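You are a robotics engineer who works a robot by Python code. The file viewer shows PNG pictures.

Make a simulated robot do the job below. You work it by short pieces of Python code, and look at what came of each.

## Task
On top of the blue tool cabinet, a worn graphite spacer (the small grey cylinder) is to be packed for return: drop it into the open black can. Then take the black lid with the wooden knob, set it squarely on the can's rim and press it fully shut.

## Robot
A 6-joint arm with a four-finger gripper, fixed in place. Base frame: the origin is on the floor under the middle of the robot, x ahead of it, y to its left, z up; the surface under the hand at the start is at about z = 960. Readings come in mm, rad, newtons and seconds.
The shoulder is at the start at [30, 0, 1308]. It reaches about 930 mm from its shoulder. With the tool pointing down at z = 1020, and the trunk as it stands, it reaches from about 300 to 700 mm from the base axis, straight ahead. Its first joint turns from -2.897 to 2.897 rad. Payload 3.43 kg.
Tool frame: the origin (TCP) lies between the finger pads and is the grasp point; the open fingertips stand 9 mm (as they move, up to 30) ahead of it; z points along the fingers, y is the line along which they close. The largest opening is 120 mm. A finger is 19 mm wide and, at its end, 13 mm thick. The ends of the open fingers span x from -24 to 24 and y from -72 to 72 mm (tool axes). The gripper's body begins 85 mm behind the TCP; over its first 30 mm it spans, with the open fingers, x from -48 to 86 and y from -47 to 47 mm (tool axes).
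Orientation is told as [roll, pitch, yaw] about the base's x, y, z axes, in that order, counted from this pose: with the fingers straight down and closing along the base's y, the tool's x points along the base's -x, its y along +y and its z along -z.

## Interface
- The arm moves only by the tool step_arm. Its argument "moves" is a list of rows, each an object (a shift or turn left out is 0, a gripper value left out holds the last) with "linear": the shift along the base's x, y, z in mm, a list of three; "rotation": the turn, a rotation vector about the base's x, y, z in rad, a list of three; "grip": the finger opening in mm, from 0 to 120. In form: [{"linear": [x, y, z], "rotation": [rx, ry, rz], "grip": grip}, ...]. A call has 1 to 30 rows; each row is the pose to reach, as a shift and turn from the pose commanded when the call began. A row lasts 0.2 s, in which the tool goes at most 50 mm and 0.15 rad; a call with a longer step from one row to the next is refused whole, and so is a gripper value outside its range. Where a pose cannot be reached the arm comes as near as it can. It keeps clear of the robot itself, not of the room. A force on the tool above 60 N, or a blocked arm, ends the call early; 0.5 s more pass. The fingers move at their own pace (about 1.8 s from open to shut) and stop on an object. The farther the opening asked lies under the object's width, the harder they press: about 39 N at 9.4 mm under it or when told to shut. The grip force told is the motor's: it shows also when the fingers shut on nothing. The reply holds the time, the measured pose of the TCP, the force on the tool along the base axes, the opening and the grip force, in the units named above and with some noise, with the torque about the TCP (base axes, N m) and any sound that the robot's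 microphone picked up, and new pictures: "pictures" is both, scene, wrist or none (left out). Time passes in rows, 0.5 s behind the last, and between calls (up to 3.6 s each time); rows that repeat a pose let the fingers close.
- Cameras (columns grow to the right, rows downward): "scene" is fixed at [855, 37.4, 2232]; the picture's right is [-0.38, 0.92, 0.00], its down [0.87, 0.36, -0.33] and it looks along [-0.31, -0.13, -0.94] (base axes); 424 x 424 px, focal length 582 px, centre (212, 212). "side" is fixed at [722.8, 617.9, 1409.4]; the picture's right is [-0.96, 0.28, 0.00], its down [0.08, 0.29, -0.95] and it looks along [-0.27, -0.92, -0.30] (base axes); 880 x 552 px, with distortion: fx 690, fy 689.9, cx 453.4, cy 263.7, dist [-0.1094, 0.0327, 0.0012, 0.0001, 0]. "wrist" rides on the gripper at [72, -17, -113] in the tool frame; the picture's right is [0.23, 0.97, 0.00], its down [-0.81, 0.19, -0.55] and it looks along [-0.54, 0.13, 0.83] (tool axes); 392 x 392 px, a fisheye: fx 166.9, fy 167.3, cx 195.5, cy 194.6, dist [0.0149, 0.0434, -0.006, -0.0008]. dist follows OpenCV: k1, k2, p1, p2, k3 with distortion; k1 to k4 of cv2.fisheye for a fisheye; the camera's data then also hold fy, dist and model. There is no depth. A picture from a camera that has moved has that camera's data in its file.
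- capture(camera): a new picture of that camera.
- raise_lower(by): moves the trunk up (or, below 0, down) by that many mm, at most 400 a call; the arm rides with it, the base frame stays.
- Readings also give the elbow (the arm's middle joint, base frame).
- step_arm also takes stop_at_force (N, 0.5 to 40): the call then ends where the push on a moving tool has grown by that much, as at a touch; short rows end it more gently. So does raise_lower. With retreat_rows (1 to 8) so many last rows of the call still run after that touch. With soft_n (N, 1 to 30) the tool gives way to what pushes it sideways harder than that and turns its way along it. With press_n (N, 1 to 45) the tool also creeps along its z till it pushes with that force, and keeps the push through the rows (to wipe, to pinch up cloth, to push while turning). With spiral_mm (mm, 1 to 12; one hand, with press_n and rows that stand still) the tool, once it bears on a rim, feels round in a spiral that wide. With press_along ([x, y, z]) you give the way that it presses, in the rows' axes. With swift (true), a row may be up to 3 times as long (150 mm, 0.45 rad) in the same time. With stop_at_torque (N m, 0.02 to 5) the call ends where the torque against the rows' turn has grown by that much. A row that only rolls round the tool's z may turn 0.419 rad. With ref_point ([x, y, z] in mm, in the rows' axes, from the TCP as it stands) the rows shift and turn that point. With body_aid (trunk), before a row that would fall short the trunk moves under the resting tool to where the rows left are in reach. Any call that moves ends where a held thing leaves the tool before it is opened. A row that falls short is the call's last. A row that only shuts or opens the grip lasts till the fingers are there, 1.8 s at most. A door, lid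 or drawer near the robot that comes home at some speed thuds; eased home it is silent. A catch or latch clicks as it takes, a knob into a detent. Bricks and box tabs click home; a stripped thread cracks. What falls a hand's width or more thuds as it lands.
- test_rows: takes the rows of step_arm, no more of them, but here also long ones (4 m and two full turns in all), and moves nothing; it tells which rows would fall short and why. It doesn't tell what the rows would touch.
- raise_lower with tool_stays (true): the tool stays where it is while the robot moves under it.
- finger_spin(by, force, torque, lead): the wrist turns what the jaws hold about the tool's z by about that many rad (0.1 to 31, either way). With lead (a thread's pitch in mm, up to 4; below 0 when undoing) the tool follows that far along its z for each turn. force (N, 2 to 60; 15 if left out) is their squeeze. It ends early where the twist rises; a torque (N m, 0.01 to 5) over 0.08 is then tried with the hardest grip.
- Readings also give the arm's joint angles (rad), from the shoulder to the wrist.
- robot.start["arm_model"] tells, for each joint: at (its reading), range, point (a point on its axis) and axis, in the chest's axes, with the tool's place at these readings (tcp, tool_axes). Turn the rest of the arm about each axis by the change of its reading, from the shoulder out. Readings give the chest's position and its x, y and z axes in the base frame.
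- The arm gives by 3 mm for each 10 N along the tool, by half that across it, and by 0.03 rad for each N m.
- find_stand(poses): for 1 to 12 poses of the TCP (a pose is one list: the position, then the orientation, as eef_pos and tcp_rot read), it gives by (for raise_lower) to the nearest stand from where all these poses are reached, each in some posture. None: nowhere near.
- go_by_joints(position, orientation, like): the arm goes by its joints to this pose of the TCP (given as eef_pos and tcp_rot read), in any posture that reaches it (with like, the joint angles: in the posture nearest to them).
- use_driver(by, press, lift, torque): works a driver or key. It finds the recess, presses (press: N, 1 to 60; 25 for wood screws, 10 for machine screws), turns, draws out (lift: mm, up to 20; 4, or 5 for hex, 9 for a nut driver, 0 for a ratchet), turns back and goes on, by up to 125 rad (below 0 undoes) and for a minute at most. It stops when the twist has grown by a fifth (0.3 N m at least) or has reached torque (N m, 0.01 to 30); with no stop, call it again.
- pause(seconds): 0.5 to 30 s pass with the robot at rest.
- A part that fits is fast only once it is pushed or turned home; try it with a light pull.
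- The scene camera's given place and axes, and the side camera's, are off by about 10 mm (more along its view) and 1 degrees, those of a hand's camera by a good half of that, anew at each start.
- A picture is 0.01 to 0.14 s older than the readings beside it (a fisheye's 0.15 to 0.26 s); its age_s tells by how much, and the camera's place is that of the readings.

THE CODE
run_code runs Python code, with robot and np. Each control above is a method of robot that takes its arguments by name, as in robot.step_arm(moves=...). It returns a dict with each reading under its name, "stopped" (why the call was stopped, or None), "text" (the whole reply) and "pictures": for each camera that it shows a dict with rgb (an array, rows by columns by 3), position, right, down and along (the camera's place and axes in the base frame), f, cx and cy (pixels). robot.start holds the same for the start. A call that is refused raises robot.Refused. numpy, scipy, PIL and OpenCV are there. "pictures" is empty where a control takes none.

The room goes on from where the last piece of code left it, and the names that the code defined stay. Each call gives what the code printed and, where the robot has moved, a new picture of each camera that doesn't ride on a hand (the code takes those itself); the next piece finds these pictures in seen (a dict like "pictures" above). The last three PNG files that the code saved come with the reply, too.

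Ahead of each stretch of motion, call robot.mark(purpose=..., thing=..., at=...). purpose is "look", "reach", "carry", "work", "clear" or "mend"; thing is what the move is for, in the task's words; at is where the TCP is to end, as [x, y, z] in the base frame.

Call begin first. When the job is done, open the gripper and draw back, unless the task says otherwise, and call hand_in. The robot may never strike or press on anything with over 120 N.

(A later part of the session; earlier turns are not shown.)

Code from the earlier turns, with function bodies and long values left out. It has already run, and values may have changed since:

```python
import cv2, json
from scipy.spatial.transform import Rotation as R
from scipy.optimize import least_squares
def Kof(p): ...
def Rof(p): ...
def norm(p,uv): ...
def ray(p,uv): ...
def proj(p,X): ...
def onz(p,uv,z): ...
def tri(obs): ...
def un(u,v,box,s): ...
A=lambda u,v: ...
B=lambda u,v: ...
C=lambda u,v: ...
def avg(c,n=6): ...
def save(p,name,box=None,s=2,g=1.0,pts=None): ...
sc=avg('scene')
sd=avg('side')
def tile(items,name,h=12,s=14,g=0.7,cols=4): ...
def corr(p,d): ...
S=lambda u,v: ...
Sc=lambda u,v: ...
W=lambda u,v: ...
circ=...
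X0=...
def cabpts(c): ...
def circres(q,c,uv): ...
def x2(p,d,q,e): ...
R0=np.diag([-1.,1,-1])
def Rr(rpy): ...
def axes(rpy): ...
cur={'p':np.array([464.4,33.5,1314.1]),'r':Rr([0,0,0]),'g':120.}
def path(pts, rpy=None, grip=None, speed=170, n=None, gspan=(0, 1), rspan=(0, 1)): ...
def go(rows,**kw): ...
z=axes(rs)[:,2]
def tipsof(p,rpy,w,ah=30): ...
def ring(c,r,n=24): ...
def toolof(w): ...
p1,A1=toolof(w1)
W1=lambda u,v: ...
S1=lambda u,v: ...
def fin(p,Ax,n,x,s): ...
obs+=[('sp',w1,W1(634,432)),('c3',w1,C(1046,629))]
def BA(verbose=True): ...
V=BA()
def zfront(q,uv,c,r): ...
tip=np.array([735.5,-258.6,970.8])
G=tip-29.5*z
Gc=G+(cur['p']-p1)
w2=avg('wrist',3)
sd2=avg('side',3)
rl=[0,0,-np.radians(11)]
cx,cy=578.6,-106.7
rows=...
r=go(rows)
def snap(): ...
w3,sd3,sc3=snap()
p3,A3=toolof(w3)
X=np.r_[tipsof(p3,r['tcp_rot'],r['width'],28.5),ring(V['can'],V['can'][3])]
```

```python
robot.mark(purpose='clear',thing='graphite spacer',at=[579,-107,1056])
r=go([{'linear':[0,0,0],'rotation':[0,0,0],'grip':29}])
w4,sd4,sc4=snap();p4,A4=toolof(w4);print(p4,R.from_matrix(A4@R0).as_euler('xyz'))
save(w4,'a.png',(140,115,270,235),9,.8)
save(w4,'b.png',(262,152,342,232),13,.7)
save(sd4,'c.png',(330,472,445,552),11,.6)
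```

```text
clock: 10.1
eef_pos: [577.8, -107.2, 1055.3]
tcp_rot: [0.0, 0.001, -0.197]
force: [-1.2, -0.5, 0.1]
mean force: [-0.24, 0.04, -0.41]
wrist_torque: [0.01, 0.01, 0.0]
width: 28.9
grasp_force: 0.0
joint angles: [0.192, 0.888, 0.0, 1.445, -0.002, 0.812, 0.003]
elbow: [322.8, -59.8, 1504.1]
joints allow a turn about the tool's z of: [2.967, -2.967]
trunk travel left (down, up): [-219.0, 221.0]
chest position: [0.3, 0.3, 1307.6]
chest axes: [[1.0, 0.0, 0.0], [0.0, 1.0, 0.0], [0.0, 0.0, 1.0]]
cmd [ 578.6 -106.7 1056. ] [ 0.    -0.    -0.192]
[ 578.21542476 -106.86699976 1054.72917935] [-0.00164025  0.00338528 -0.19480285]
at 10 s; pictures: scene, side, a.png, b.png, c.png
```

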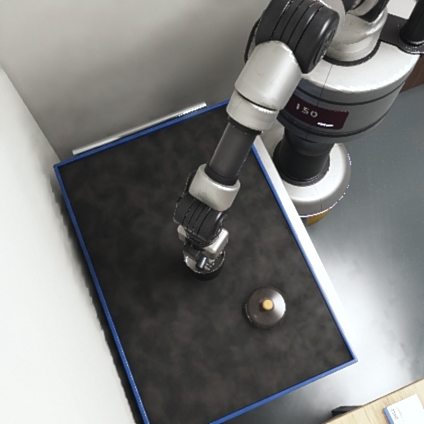

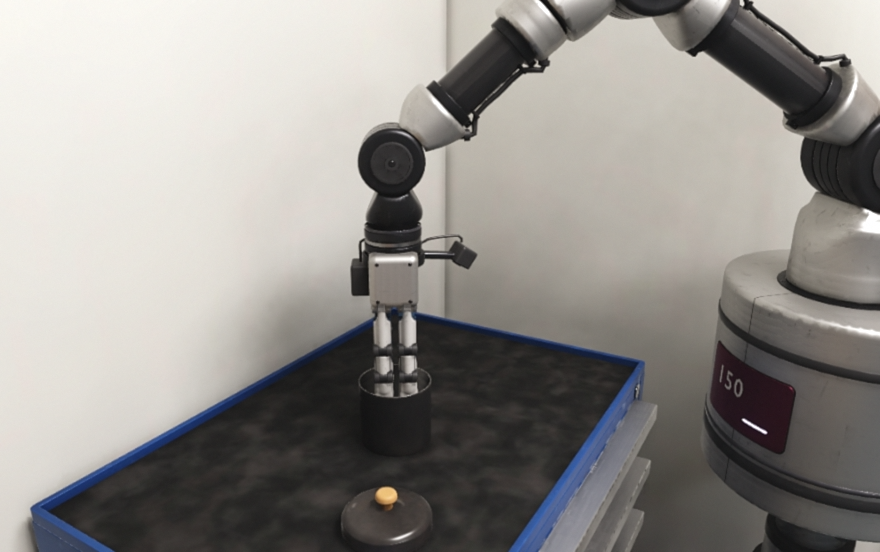

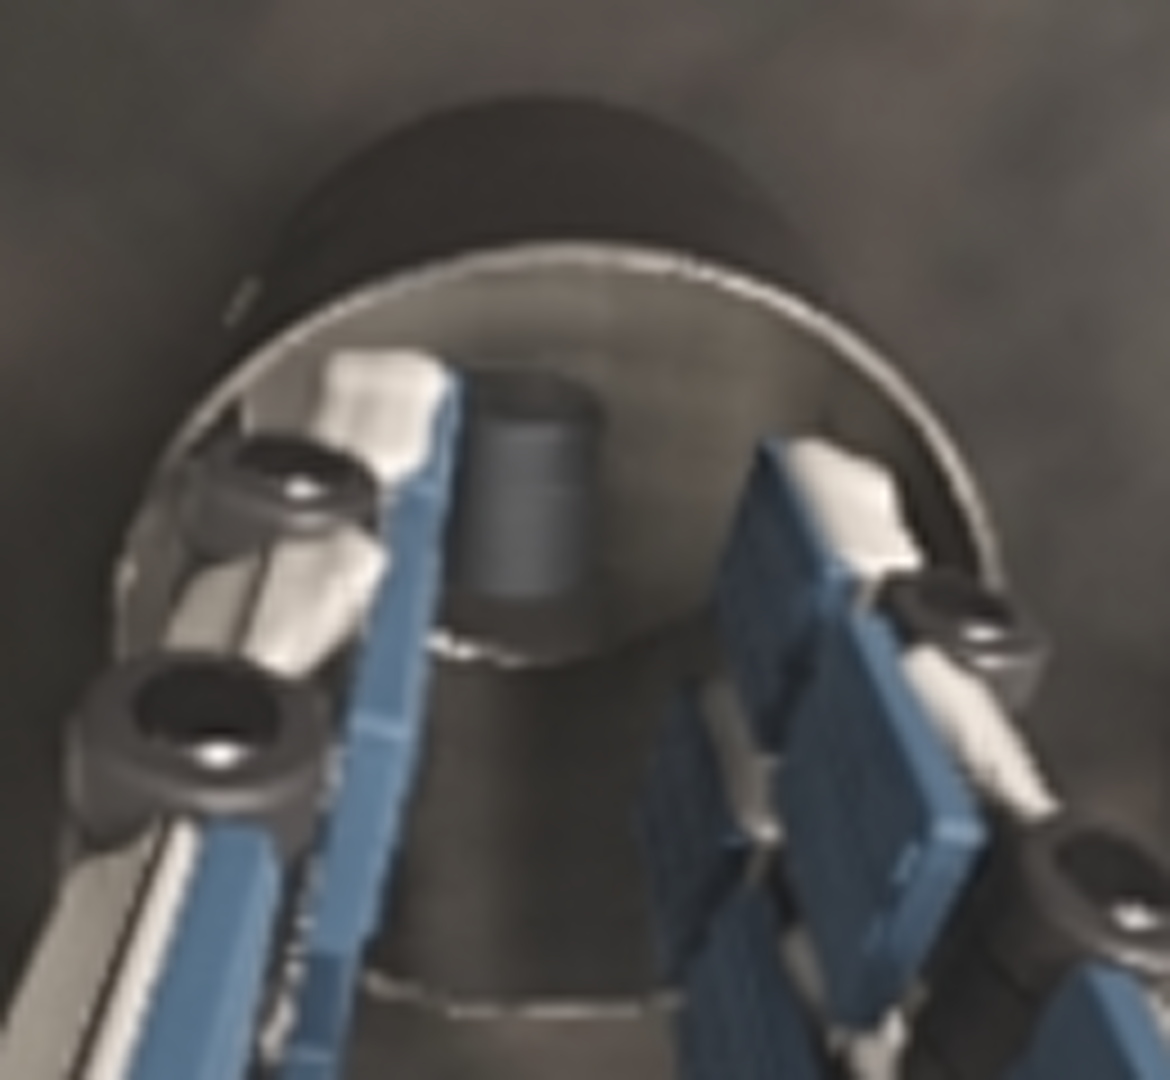

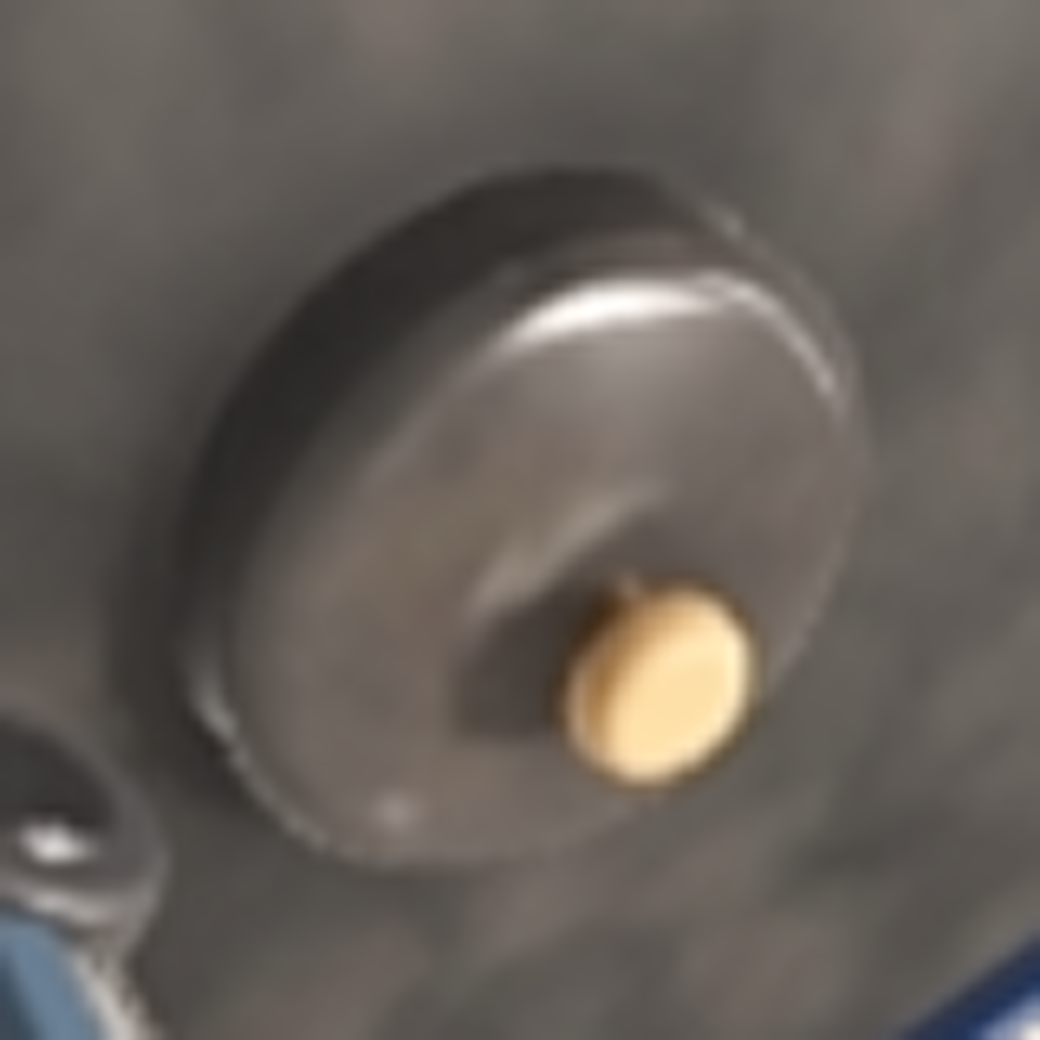

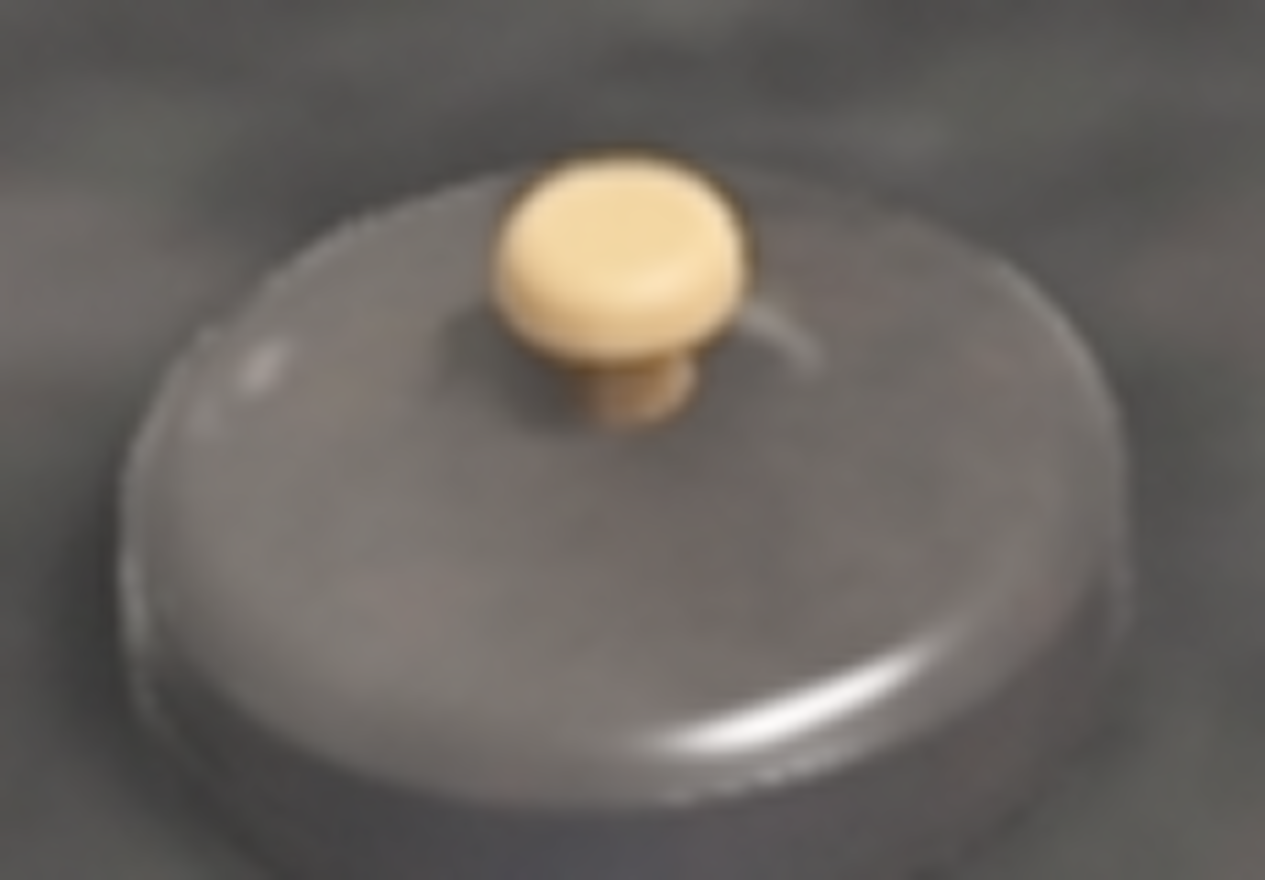

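```python
from scipy.ndimage import map_coordinates
def ridge(p,c,angs,half=3.5,mode='peak'):
    q=corr(p,V[p['cam']]);g=np.array(p['rgb'],float).mean(2);out=[];st=[]
    f=lambda an:proj(q,np.c_[c[0]+c[3]*np.cos(an),c[1]+c[3]*np.sin(an),np.full(len(an),c[2])])
    an=np.radians(np.array(angs,float));p0=f(an);t=f(an+.01)-f(an-.01);t/=np.linalg.norm(t,axis=1)[:,None];n=np.c_[t[:,1],-t[:,0]]
    s=np.arange(-half,half+.01,.05)
    for a_,b_ in zip(p0,n):
        I=lambda s:map_coordinates(g,[a_[1]+s*b_[1],a_[0]+s*b_[0]],order=3)
        v=I(s)-.5*(I(s-1.5)+I(s+1.5)) if mode=='peak' else np.abs(I(s+.7)-I(s-.7))
        i=v.argmax();out.append(a_+s[i]*b_);st.append(v[i])
    return np.array(out),np.array(st)
aw=np.r_[np.arange(98,236,4),np.arange(-24,4,2)]
u3,_=ridge(w3,V['can'],aw);u4,_=ridge(w4,V['can'],aw)
asd=np.r_[np.arange(-50,35,5),np.arange(125,210,5)]
us0,_=ridge(sd,V['can'],np.arange(0,360,6),2);us3,_=ridge(sd3,V['can'],asd,2);us4,_=ridge(sd4,V['can'],asd,2.5)
uc0,_=ridge(sc,V['can'],np.arange(0,360,10),1.3)
X0['can2']=V['can'].copy()
circ=[('can',sc,uc0),('can',sd,us0),circ[2],('can',w3,u3),('can',sd3,us3),(lambda V:np.r_[V['can2'][:2],V['can'][2:]],w4,u4),(lambda V:np.r_[V['can2'][:2],V['can'][2:]],sd4,us4)]
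X0['can2']=V['can'][:2].copy()
obs+=[('knob',w4,un(659,686,(262,152),13)),('knob',sd4,un(622,260,(330,472),11)),('c3',w3,C(641,892)),('c2',w3,C(1108,627))]
V=BA()
save(w4,'a.png',(140,115,270,235),7,.8,pts=u4)
save(sd4,'c.png',(340,340,460,420),7,.8,pts=us4)
```

```text
k side [-0.2 -0.5]; k side [-0.  -0.6]; k side [ 0.4 -0.4]; k side [ 0.5 -0.5]; k side [-1.4 -0.2]; k side [-1.4  0.2]; k scene [ 0.5 -0.4]; k scene [-0.8 -0.1]; k wrist [ 1.2 -0.8]; k wrist [-0.1 -0.6]; k wrist [ 0.5 -0.9]; k wrist [-0.6 -0.2]; k wrist [0.6 0.1]; k wrist [-0.5  0. ]; k wrist [0.6 0.3]; k wrist [-1.   0.6]; k wrist [ 0.  -0.2]; k wrist [ 0.5 -0. ]; k wrist [-0.1 -0. ]; k wrist [-0.1 -0.3]; k wrist [-0.4 -0.2]; k side [-0.4 -0.4]; k side [-0.1 -0.1]; k side [-0.4 -0.4]; c0 scene [ 0.3 -0.2]; c1 scene [-0.2  0.2]; c2 scene [0.2 0. ]; c0 side [ 0.1 -0.1]; c1 side [-0.5  0.1]; c3 side [-0.1 -0.1]; c0 wrist [ 0.4 -0.2]; c1 wrist [-0.  -0.4]; c2 wrist [-0.  -0.2]; c3 wrist [ 0.5 -0.1]; sp side [-0.3 -0.2]; sp scene [ 0.  -0.1]; knob scene [ 0.1 -0.2]; knob side [-0. -0.]; knob wrist [ 0.3 -0.2]; sp wrist [-0.  -0.2]; c3 wrist [-1.1 -0.1]; knob wrist [-0.1  0. ]; knob side [-0.1 -0. ]; c3 wrist [0.5 0.7]; c2 wrist [ 0.6 -0.1]; can scene mean 0.21 rms 0.33; can side mean -0.01 rms 0.23; can wrist mean -0.21 rms 0.24; can wrist mean 0.29 rms 0.60; can side mean -0.12 rms 0.24; f wrist mean -0.16 rms 0.80; f side mean -0.10 rms 0.24; 
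scene [-5.005 -0.129 -4.338  0.016  0.004 -0.002] +- [4.322 4.15  3.264 0.003 0.004 0.003]
side [ 4.685 -5.08  -6.653  0.003  0.002  0.012] +- [1.953 1.493 1.918 0.002 0.002 0.001]
wrist [-5.412 -5.935  7.611 -0.006  0.003 -0.008] +- [0.394 0.364 0.486 0.002 0.002 0.002]
cab [ 500.044 -529.923  965.539    0.788  681.22   459.011] +- [1.166 1.591 0.893 0.003 1.785 1.228]
sp [ 734.505 -257.739  981.246] +- [0.779 0.939 1.144]
knob [621.637  56.448 996.058] +- [0.754 0.814 0.838]
can [ 578.553 -107.206 1036.982   42.418] +- [0.323 0.296 0.545 0.143]
f50 [25.372 29.714] +- [0.314 0.528]
can2 [ 579.585 -106.652] +- [0.334 0.311]
at 10 s; pictures: a.png, c.png
```

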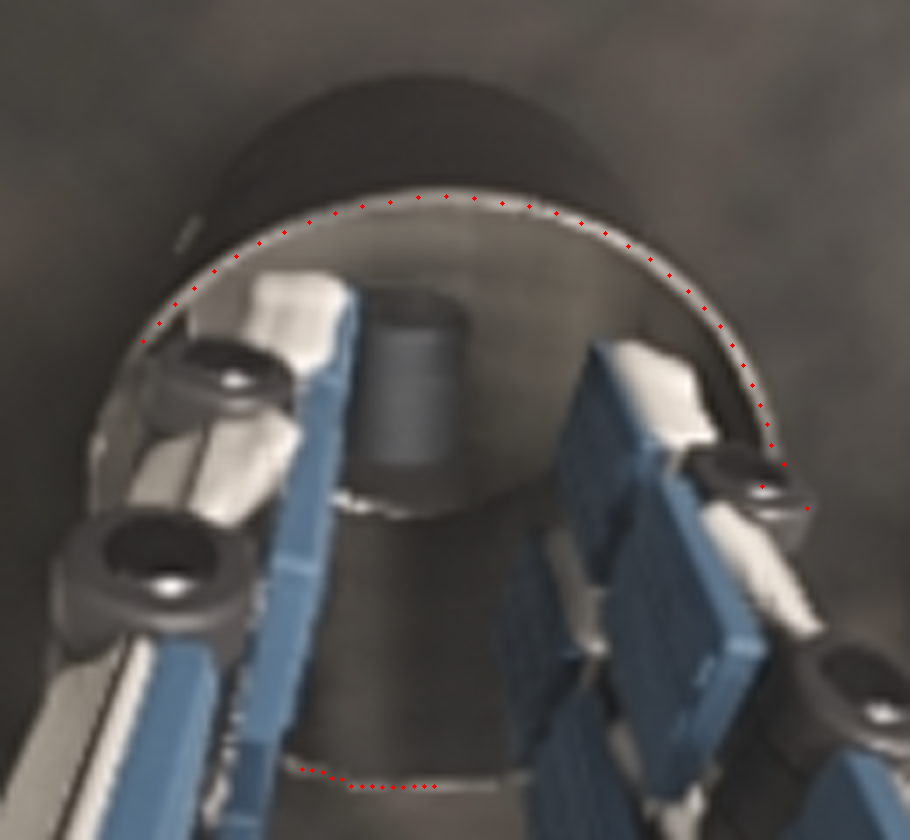

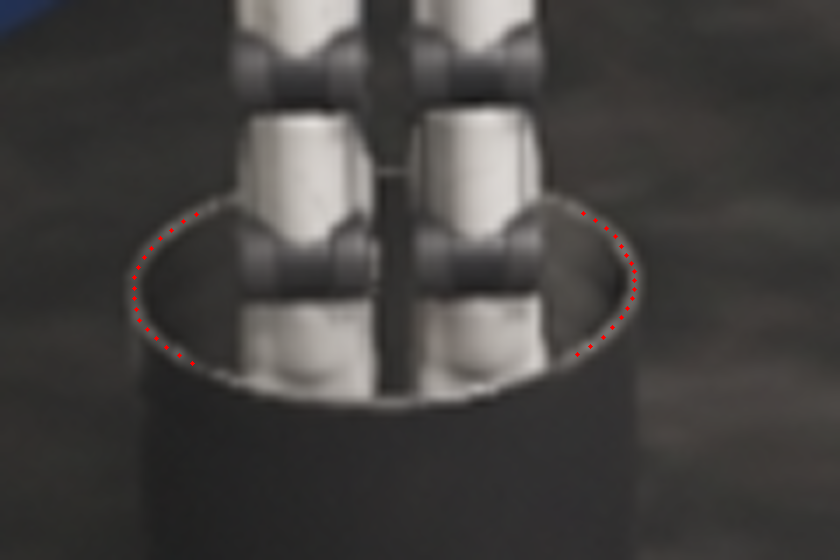

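```python
circ[3]=('can',w3,u3[4:]);circ[5]=(circ[5][0],w4,u4[4:])
V=BA(False)
sdc=corr(sd,V['side']);L=lambda u,v:un(u,v,(330,472),11)
print('dome top z',zfront(sdc,L(634,432),V['knob'],5.2),'shoulder',zfront(sdc,L(660,808),V['knob'],45))
K=V['knob']
robot.mark(purpose='reach',thing='black lid with the wooden knob',at=[round(K[0]),round(K[1]),1012])
rows=path([[cx,cy,1100],[cx,cy,1125],[cx,cy,1130],[K[0],K[1],1130],[K[0],K[1],1085],[K[0],K[1],1042]],speed=170)
for q in rows:
    p=cur['p']+q['linear']
    if p[2]>1085 or np.hypot(p[0]-cx,p[1]-cy)>20: q['grip']=46
    print(p.round(),np.hypot(p[0]-cx,p[1]-cy).round(1),q.get('grip'))
ok=all(not(3<np.hypot(*(np.array(q['linear'][:2])))<95 and cur['p'][2]+q['linear'][2]<1085) for q in rows)
if ok:
    r=go(rows)
    w5,sd5,sc5=snap();p5,A5=toolof(w5);print(p5,R.from_matrix(A5@R0).as_euler('xyz'))
    X=np.r_[tipsof(p5,r['tcp_rot'],r['width'],29.6),ring(K,11.2,12),ring([K[0],K[1],975],45.2)]
    save(w5,'a.png',(140,115,270,235),9,.8,pts=proj(corr(w5,V['wrist']),X))
    save(sd5,'c.png',(330,432,450,552),9,.7,pts=proj(corr(sd5,V['side']),X))
    save(sc5,'b.png',(170,220,240,290),10,.7)
```

```text
scene [-5.15  -0.143 -4.406  0.016  0.004 -0.002] +- [4.323 4.15  3.267 0.003 0.004 0.003]
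side [ 4.654 -5.04  -6.711  0.003  0.002  0.012] +- [1.953 1.493 1.918 0.002 0.002 0.001]
wrist [-5.466 -5.923  7.539 -0.006  0.002 -0.008] +- [0.394 0.364 0.486 0.002 0.002 0.002]
cab [ 500.051 -529.833  965.569    0.788  681.228  459.003] +- [1.165 1.593 0.893 0.003 1.787 1.229]
sp [ 734.51  -257.722  981.218] +- [0.78  0.939 1.145]
knob [621.649  56.532 996.066] +- [0.755 0.814 0.838]
can [ 578.544 -107.169 1036.921   42.414] +- [0.323 0.305 0.547 0.143]
f50 [25.383 29.734] +- [0.314 0.528]
can2 [ 579.575 -106.877] +- [0.332 0.323]
dome top z 981.2688986055518 shoulder 972.4850811055196
[ 579. -107. 1061.] 0.0 None
[ 579. -107. 1075.] 0.1 None
[ 579. -104. 1096.] 2.4 46
[ 584.  -87. 1114.] 20.1 46
[ 591.  -59. 1119.] 49.7 46
[ 599.  -28. 1117.] 81.5 46
[ 607.    2. 1110.] 112.6 46
[ 614.   29. 1098.] 140.1 46
[ 619.   48. 1080.] 159.7 46
[ 621.   55. 1061.] 167.6 46
[ 622.   57. 1047.] 168.8 46
[ 622.   57. 1042.] 168.8 46
clock: 13.1
eef_pos: [622.9, 56.2, 1041.5]
tcp_rot: [0.0, 0.003, -0.197]
force: [-0.5, 0.6, -0.1]
wrist_torque: [-0.02, 0.02, -0.02]
width: 46.1
grasp_force: 0.1
joint angles: [-0.094, 1.007, 0.0, 1.241, -0.002, 0.899, 0.291]
elbow: [347.1, 28.4, 1463.6]
joints allow a turn about the tool's z of: [2.618, -3.316]
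trunk travel left (down, up): [-219.0, 221.0]
chest position: [0.3, 0.3, 1307.5]
chest axes: [[1.0, 0.0, 0.0], [0.0, 1.0, 0.0], [0.0, 0.0, 1.0]]
cmd [ 621.6   56.5 1042. ] [ 0.    -0.    -0.192]
[ 622.67947949   56.4318392  1039.50593374] [-0.00191161  0.00364627 -0.19448558]
at 13 s; pictures: scene, side, a.png, c.png, b.png
```

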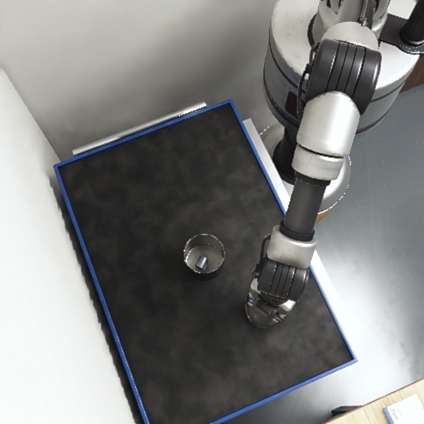

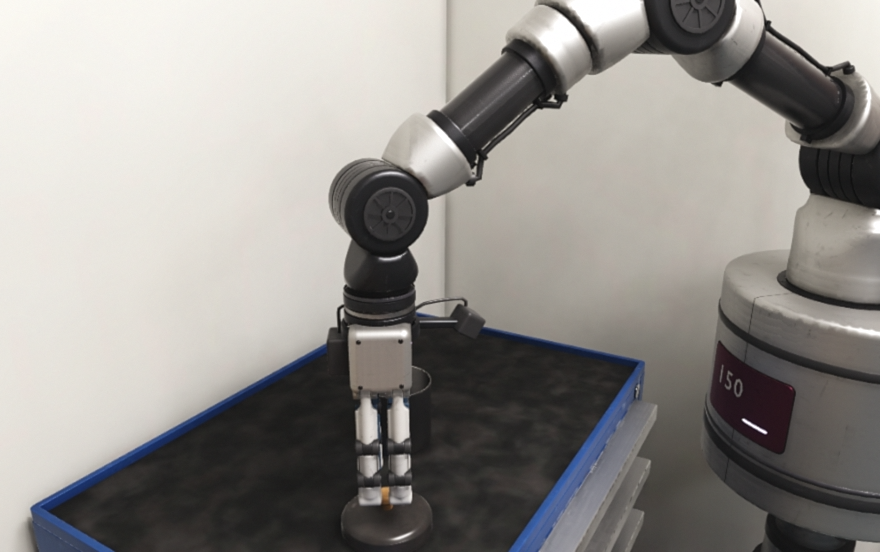

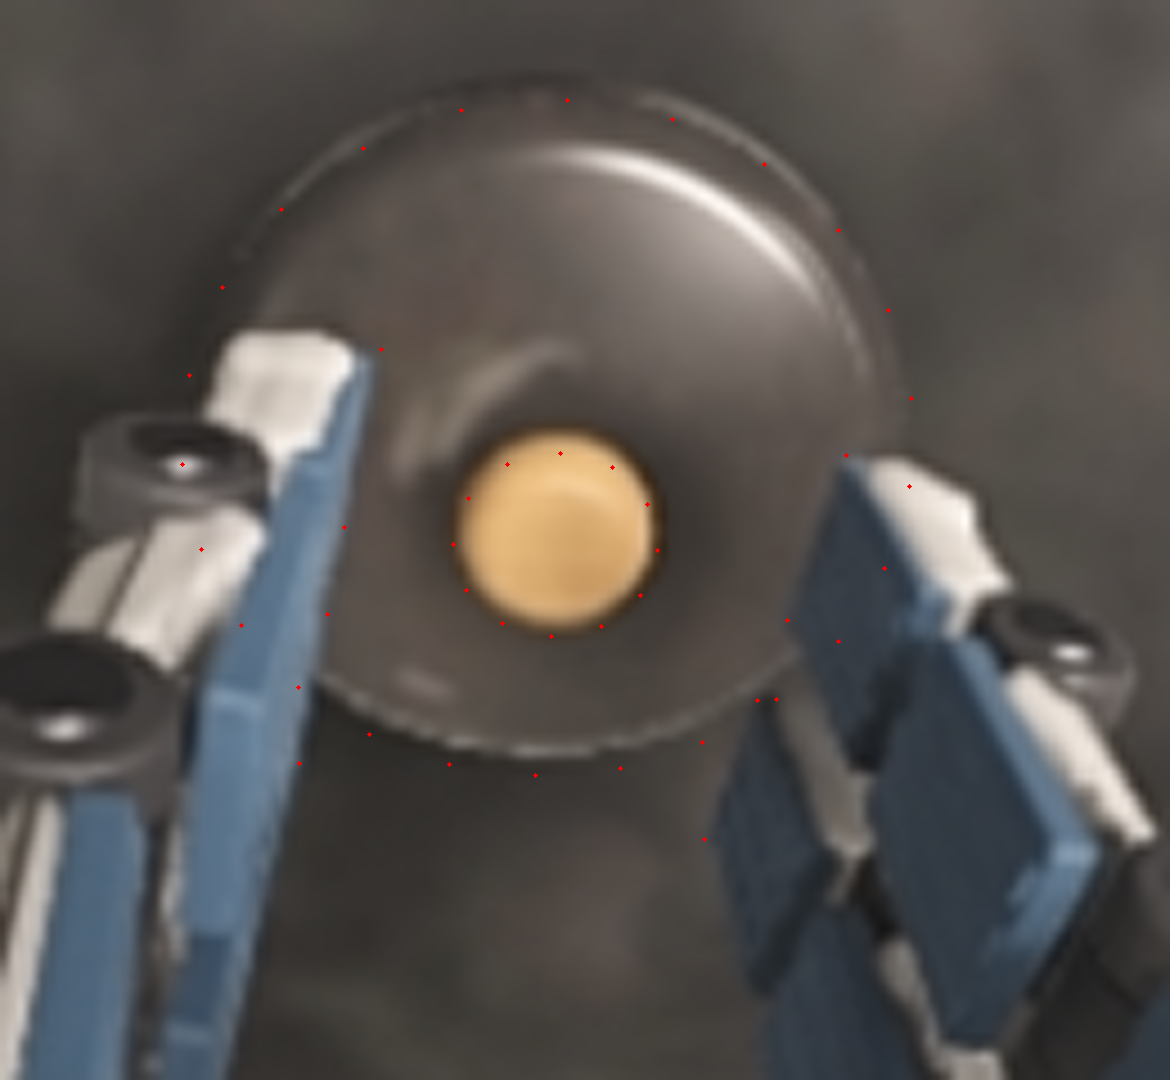

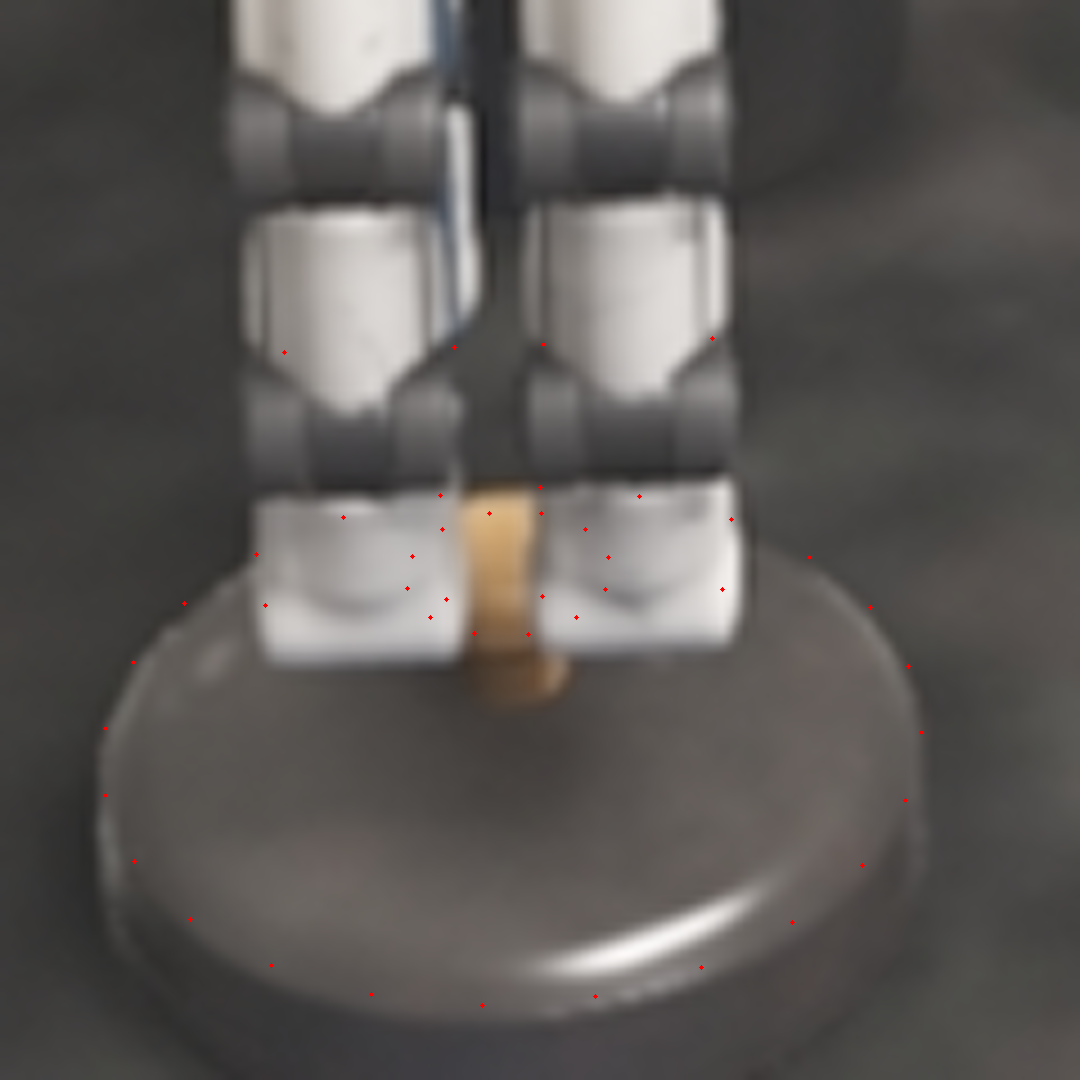

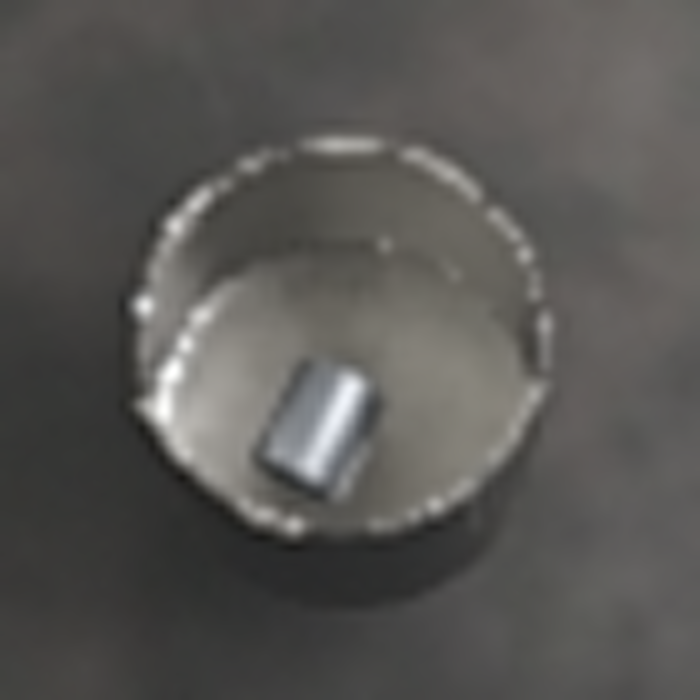

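```python
for i in range(4):
    r_=robot.capture(camera='wrist');w=r_['pictures']['wrist'];print(toolof(w)[0],w['age_s'],r_.keys())
w6,sd6,sc6=snap();p6,A6=toolof(w6);print(p6,R.from_matrix(A6@R0).as_euler('xyz'))
def knobc(p,box):
    im=cv2.resize(np.array(p['rgb'],np.float32)[box[1]:box[3],box[0]:box[2]],None,fx=8,fy=8,interpolation=cv2.INTER_CUBIC)
    m=(im[...,0]>135)&(im[...,0]-im[...,2]>45);v,u=np.nonzero(m);return np.array(un(u.mean(),v.mean(),box,8)),(np.ptp(u)/8,np.ptp(v)/8)
print(knobc(w5,(185,155,220,192)),knobc(w6,(185,155,220,192)))
for nm,p_ in(('sd',sd),('sd3',sd3),('sd4',sd4)):
    u,_=ridge(p_,V['can'],asd,2.5)
    s=least_squares(lambda x:circres(corr(p_,V['side']),np.r_[x,V['can'][2:]],u),V['can'][:2]);print(nm,s.x)
for nm,p_ in(('sc',sc),('sc6',sc6)):
    u,_=ridge(p_,V['can'],np.arange(0,360,5),1.5)
    s=least_squares(lambda x:circres(corr(p_,V['scene']),np.r_[x,V['can'][2:]],u),V['can'][:2],loss='soft_l1',f_scale=.3);print(nm,s.x)
save(w6,'a.png',None,3,.7,pts=proj(corr(w6,V['wrist']),ring(np.r_[V['can2'],V['can'][2]],V['can'][3])))
```

```text
[ 622.67947949   56.4318392  1039.50593374] 0.174 dict_keys(['stopped', 'text', 'taken', 'pictures'])
[ 622.67947949   56.4318392  1039.50593374] 0.174 dict_keys(['stopped', 'text', 'taken', 'pictures'])
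[ 622.67947949   56.4318392  1039.50593374] 0.174 dict_keys(['stopped', 'text', 'taken', 'pictures'])
[ 622.67947949   56.4318392  1039.50593374] 0.174 dict_keys(['stopped', 'text', 'taken', 'pictures'])
[ 622.67947949   56.4318392  1039.50593374] [-0.00191161  0.00364627 -0.19448558]
(array([201.55234606, 173.33452698]), (np.float64(20.375), np.float64(20.25))) (array([201.54955648, 173.33755581]), (np.float64(20.5), np.float64(20.25)))
sd [ 578.72453354 -107.32270233]
sd3 [ 578.76737245 -107.2920191 ]
sd4 [ 579.34759088 -107.20143444]
sc [ 578.38114454 -107.15377649]
sc6 [ 579.02148394 -107.19070065]
at 13 s; pictures: a.png
```

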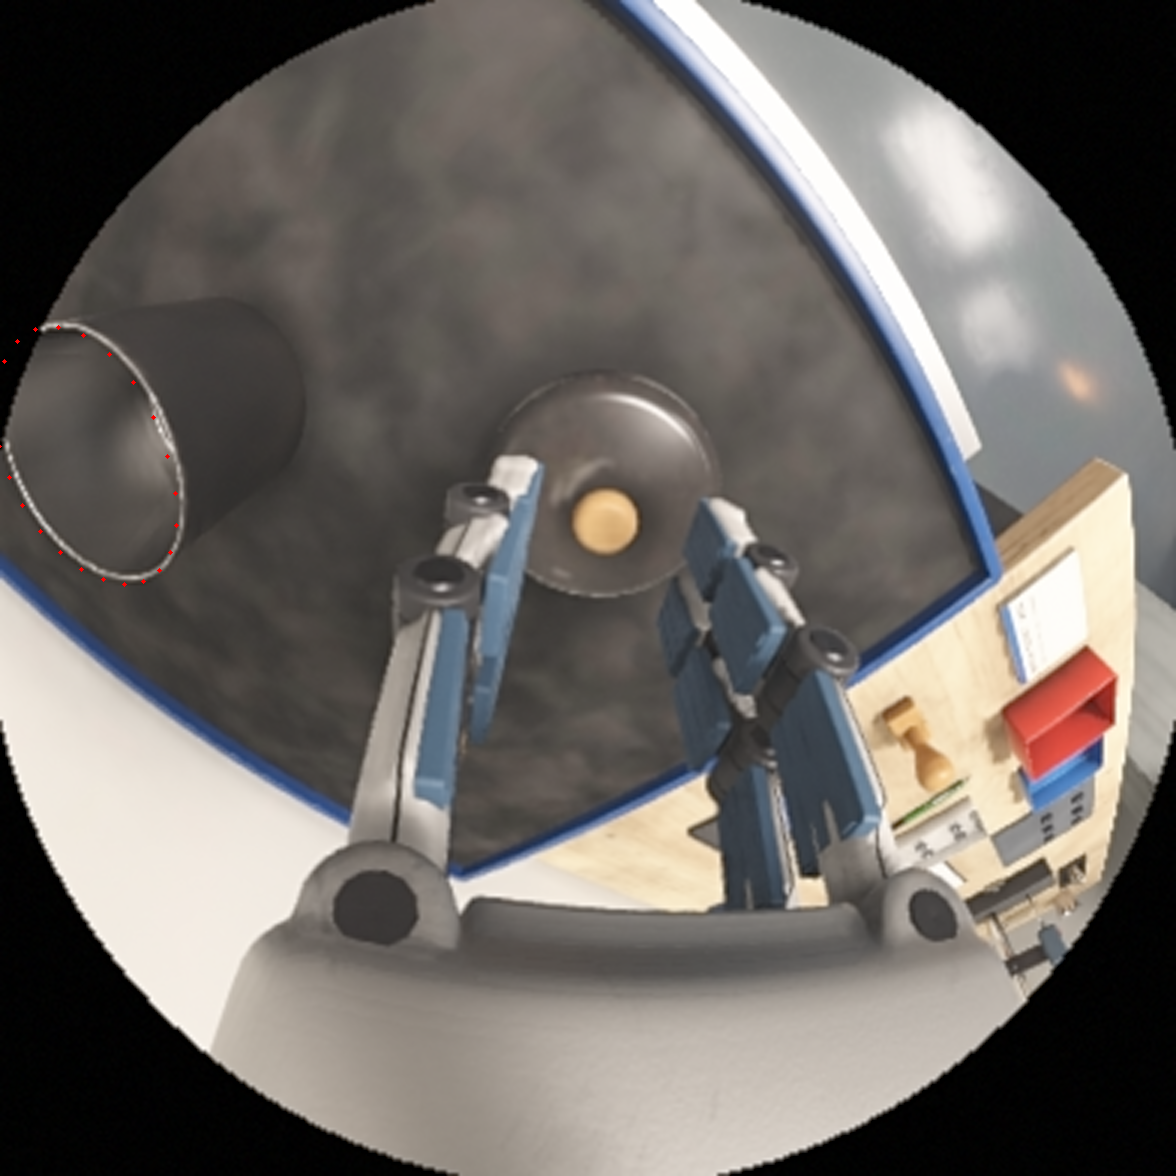

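```python
robot.mark(purpose='reach',thing='black lid with the wooden knob',at=[621,56,1012])
rows=path([[621.0,56.6,1012.3]],speed=55)
rows.append(dict(rows[-1],grip=0))
r=go(rows)
w7,sd7,sc7=snap();p7,A7=toolof(w7);print(p7,R.from_matrix(A7@R0).as_euler('xyz'))
X=np.r_[tipsof(p7,r['tcp_rot'],r['width'],28.7),ring(K,11.2,12),ring([K[0],K[1],975],45.2)]
save(w7,'a.png',(140,115,270,235),9,.8,pts=proj(corr(w7,V['wrist']),X))
save(sd7,'c.png',(330,432,450,552),9,.7,pts=proj(corr(sd7,V['side']),X))
```

```text
clock: 15.7
eef_pos: [622.5, 55.5, 1014.8]
tcp_rot: [0.0, 0.001, -0.197]
force: [-0.6, 0.2, 0.1]
wrist_torque: [0.03, 0.01, 0.0]
width: 19.0
grasp_force: 38.9
joint angles: [-0.094, 1.052, 0.0, 1.237, -0.002, 0.853, 0.291]
elbow: [355.3, 29.9, 1452.2]
joints allow a turn about the tool's z of: [2.618, -3.316]
trunk travel left (down, up): [-219.0, 221.0]
chest position: [0.3, 0.3, 1307.5]
chest axes: [[1.0, 0.0, 0.0], [0.0, 1.0, 0.0], [0.0, 0.0, 1.0]]
stopped in row 6: the held thing left the tool; the commanded pose is now the measured one
cmd [ 622.5   55.5 1014.8] [-0.     0.001 -0.197]
[ 622.62683979   57.19856335 1015.2588116 ] [-0.00182296  0.00153501 -0.19851084]
at 16 s; pictures: scene, side, a.png, c.png
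```

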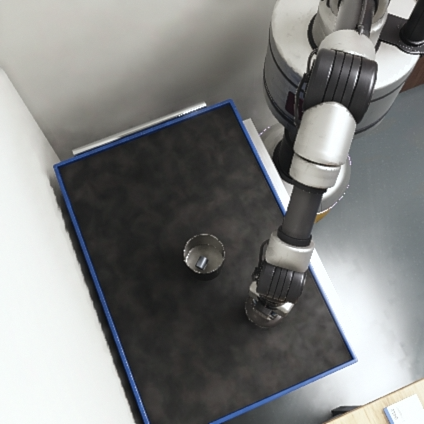

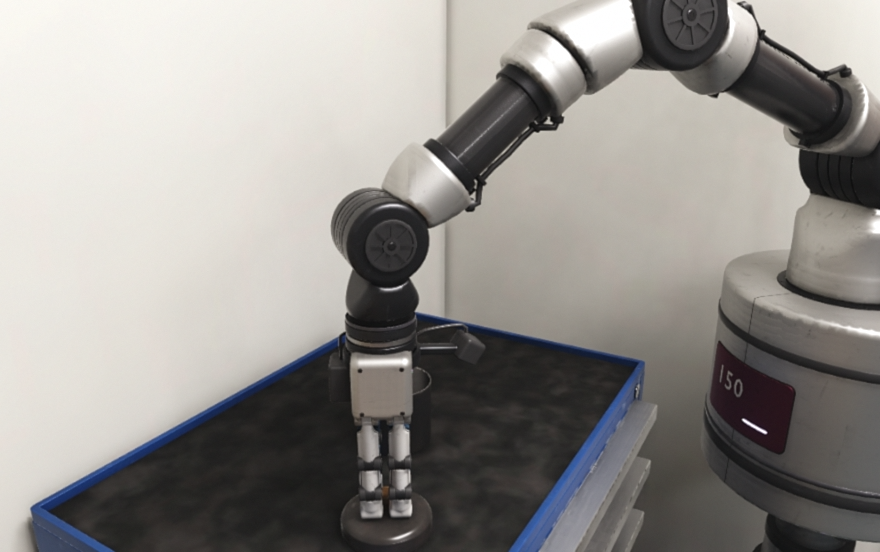

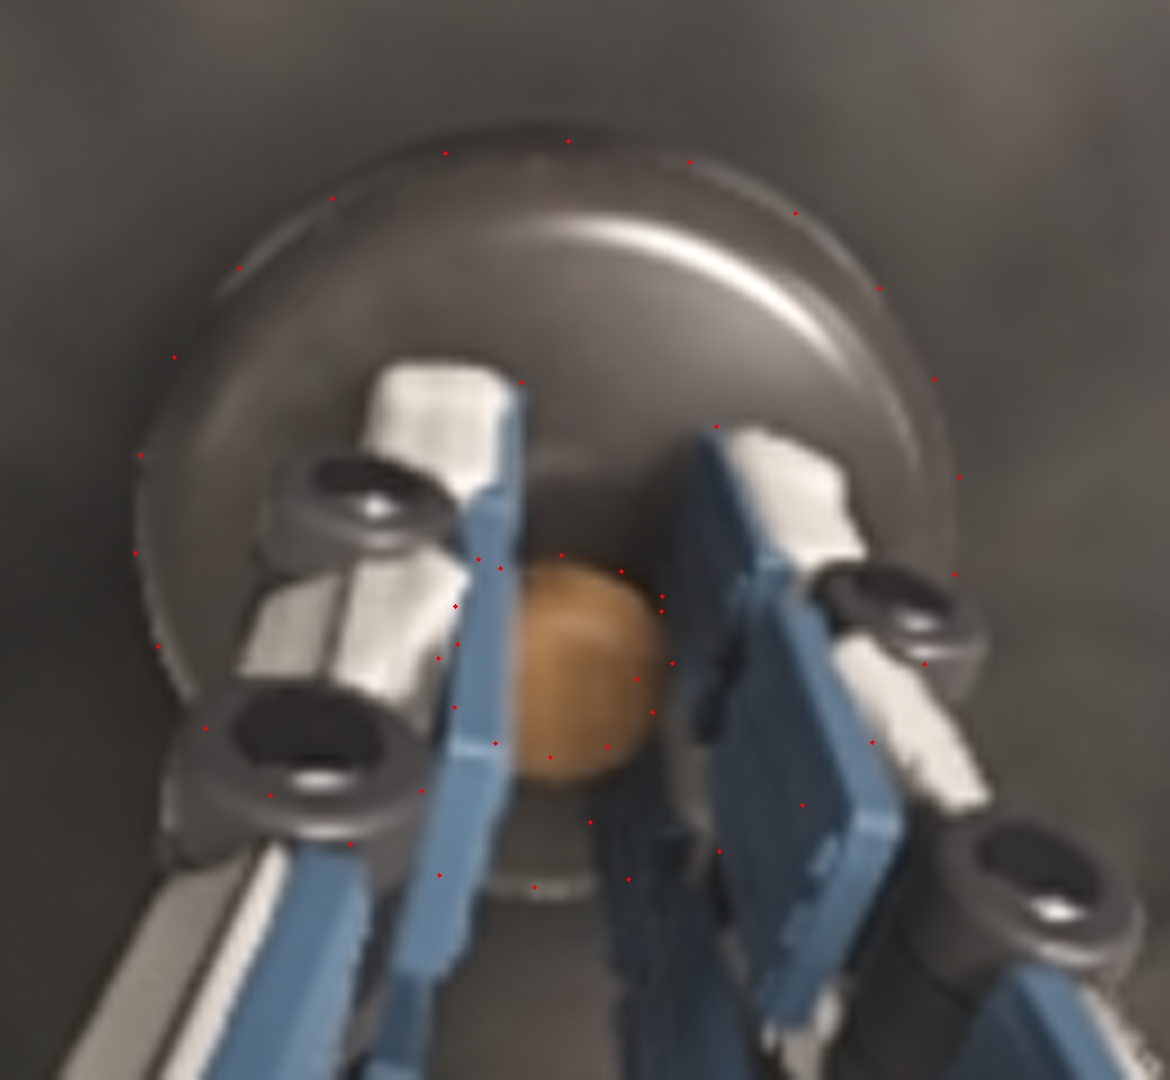

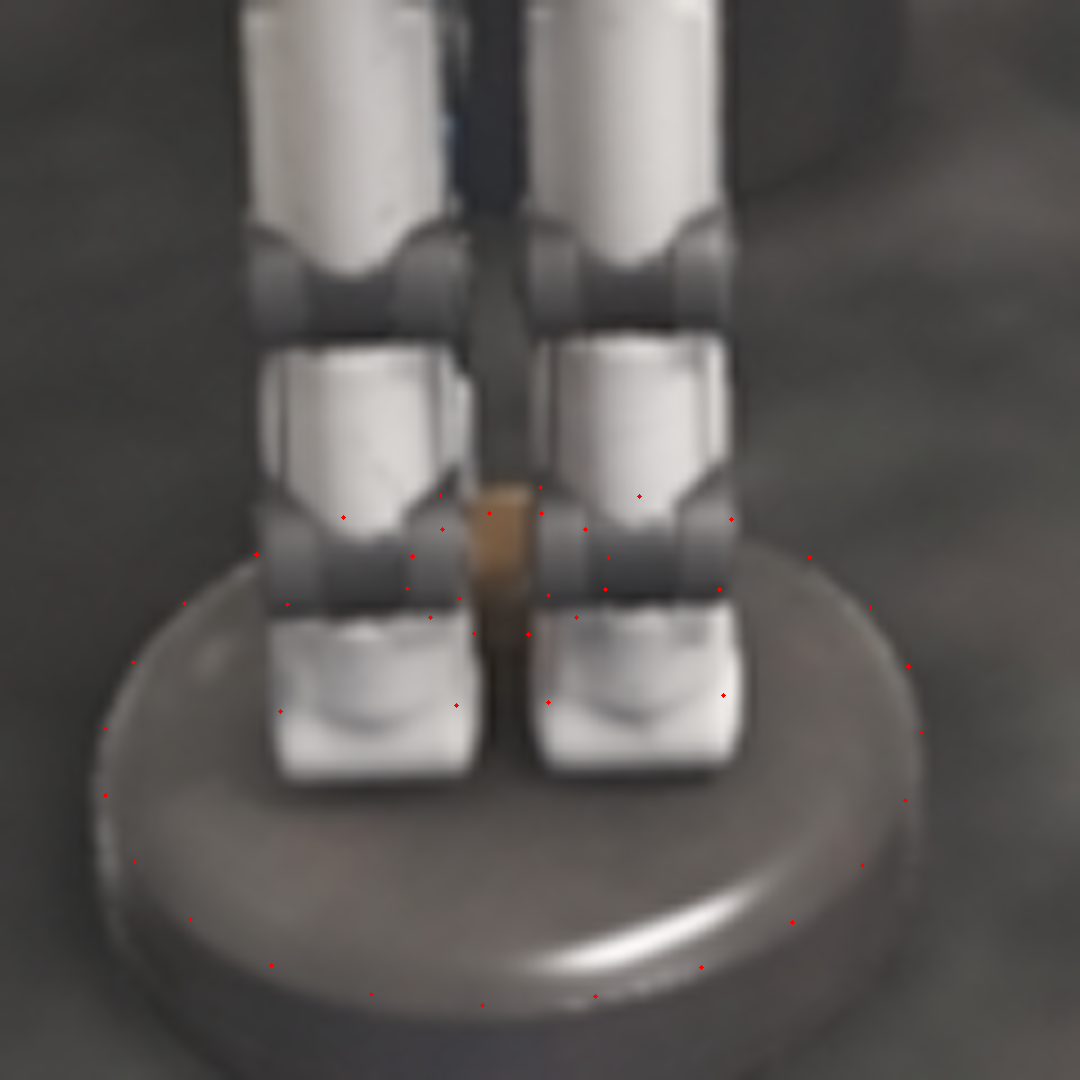

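```python
cur['p']=(np.array(r['eef_pos'])+p7)/2;cur['r']=Rr([-0.001,0.001,-0.198])
cx,cy=579.6,-107.0;o=cur['p']
robot.mark(purpose='carry',thing='black lid with the wooden knob',at=[580,-107,1094])
rows=path([[o[0],o[1],1090],[o[0],o[1]-10,1150],[cx+5,cy+20,1155],[cx,cy,1140],[cx,cy,1103]],rpy=[0.001,-0.002,-0.196],speed=150)
for q in rows:
    p=cur['p']+q['linear'];print(p.round(),np.hypot(p[0]-cx,p[1]-cy).round(1))
ok=all(not(8<np.hypot(*(cur['p'][:2]+q['linear'][:2]-[cx,cy]))<110 and cur['p'][2]+q['linear'][2]<1112) for q in rows)
if ok:
    r=go(rows)
    w8,sd8,sc8=snap();p8,A8=toolof(w8);print(p8,R.from_matrix(A8@R0).as_euler('xyz'))
    save(w8,'a.png',(140,115,270,235),9,.8)
    save(sd8,'c.png',(335,310,455,465),8,.6)
```

```text
[ 623.   56. 1019.] 168.9
[ 623.   56. 1030.] 168.7
[ 622.   55. 1047.] 167.4
[ 621.   51. 1068.] 163.3
[ 619.   41. 1091.] 153.3
[ 615.   24. 1111.] 135.5
[ 609.    1. 1126.] 111.5
[ 602.  -25. 1136.] 84.5
[ 595.  -52. 1140.] 57.5
[ 588.  -76. 1138.] 32.5
[ 583.  -95. 1130.] 12.6
[ 580. -105. 1118.] 2.2
[ 580. -107. 1107.] 0.1
[ 580. -107. 1103.] 0.0
clock: 17.6
eef_pos: [604.0, -13.2, 1130.7]
tcp_rot: [0.003, -0.001, -0.195]
force: [0.4, -0.5, 0.1]
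wrist_torque: [0.03, -0.01, -0.03]
width: 0.0
grasp_force: 25.6
joint angles: [0.023, 0.806, 0.0, 1.344, 0.003, 0.99, 0.171]
elbow: [310.2, -6.4, 1524.8]
joints allow a turn about the tool's z of: [2.793, -3.142]
trunk travel left (down, up): [-219.0, 221.0]
chest position: [0.4, -0.1, 1308.2]
chest axes: [[1.0, 0.0001, 0.0002], [-0.0001, 1.0, 0.0006], [-0.0002, -0.0006, 1.0]]
stopped in row 8: the held thing left the tool; the commanded pose is now the measured one
cmd [ 604.   -13.2 1130.7] [ 0.003 -0.001 -0.195]
[ 603.75466918  -13.293614   1130.05408396] [ 0.00256531 -0.00152733 -0.19462596]
at 18 s; pictures: scene, side, a.png, c.png
```

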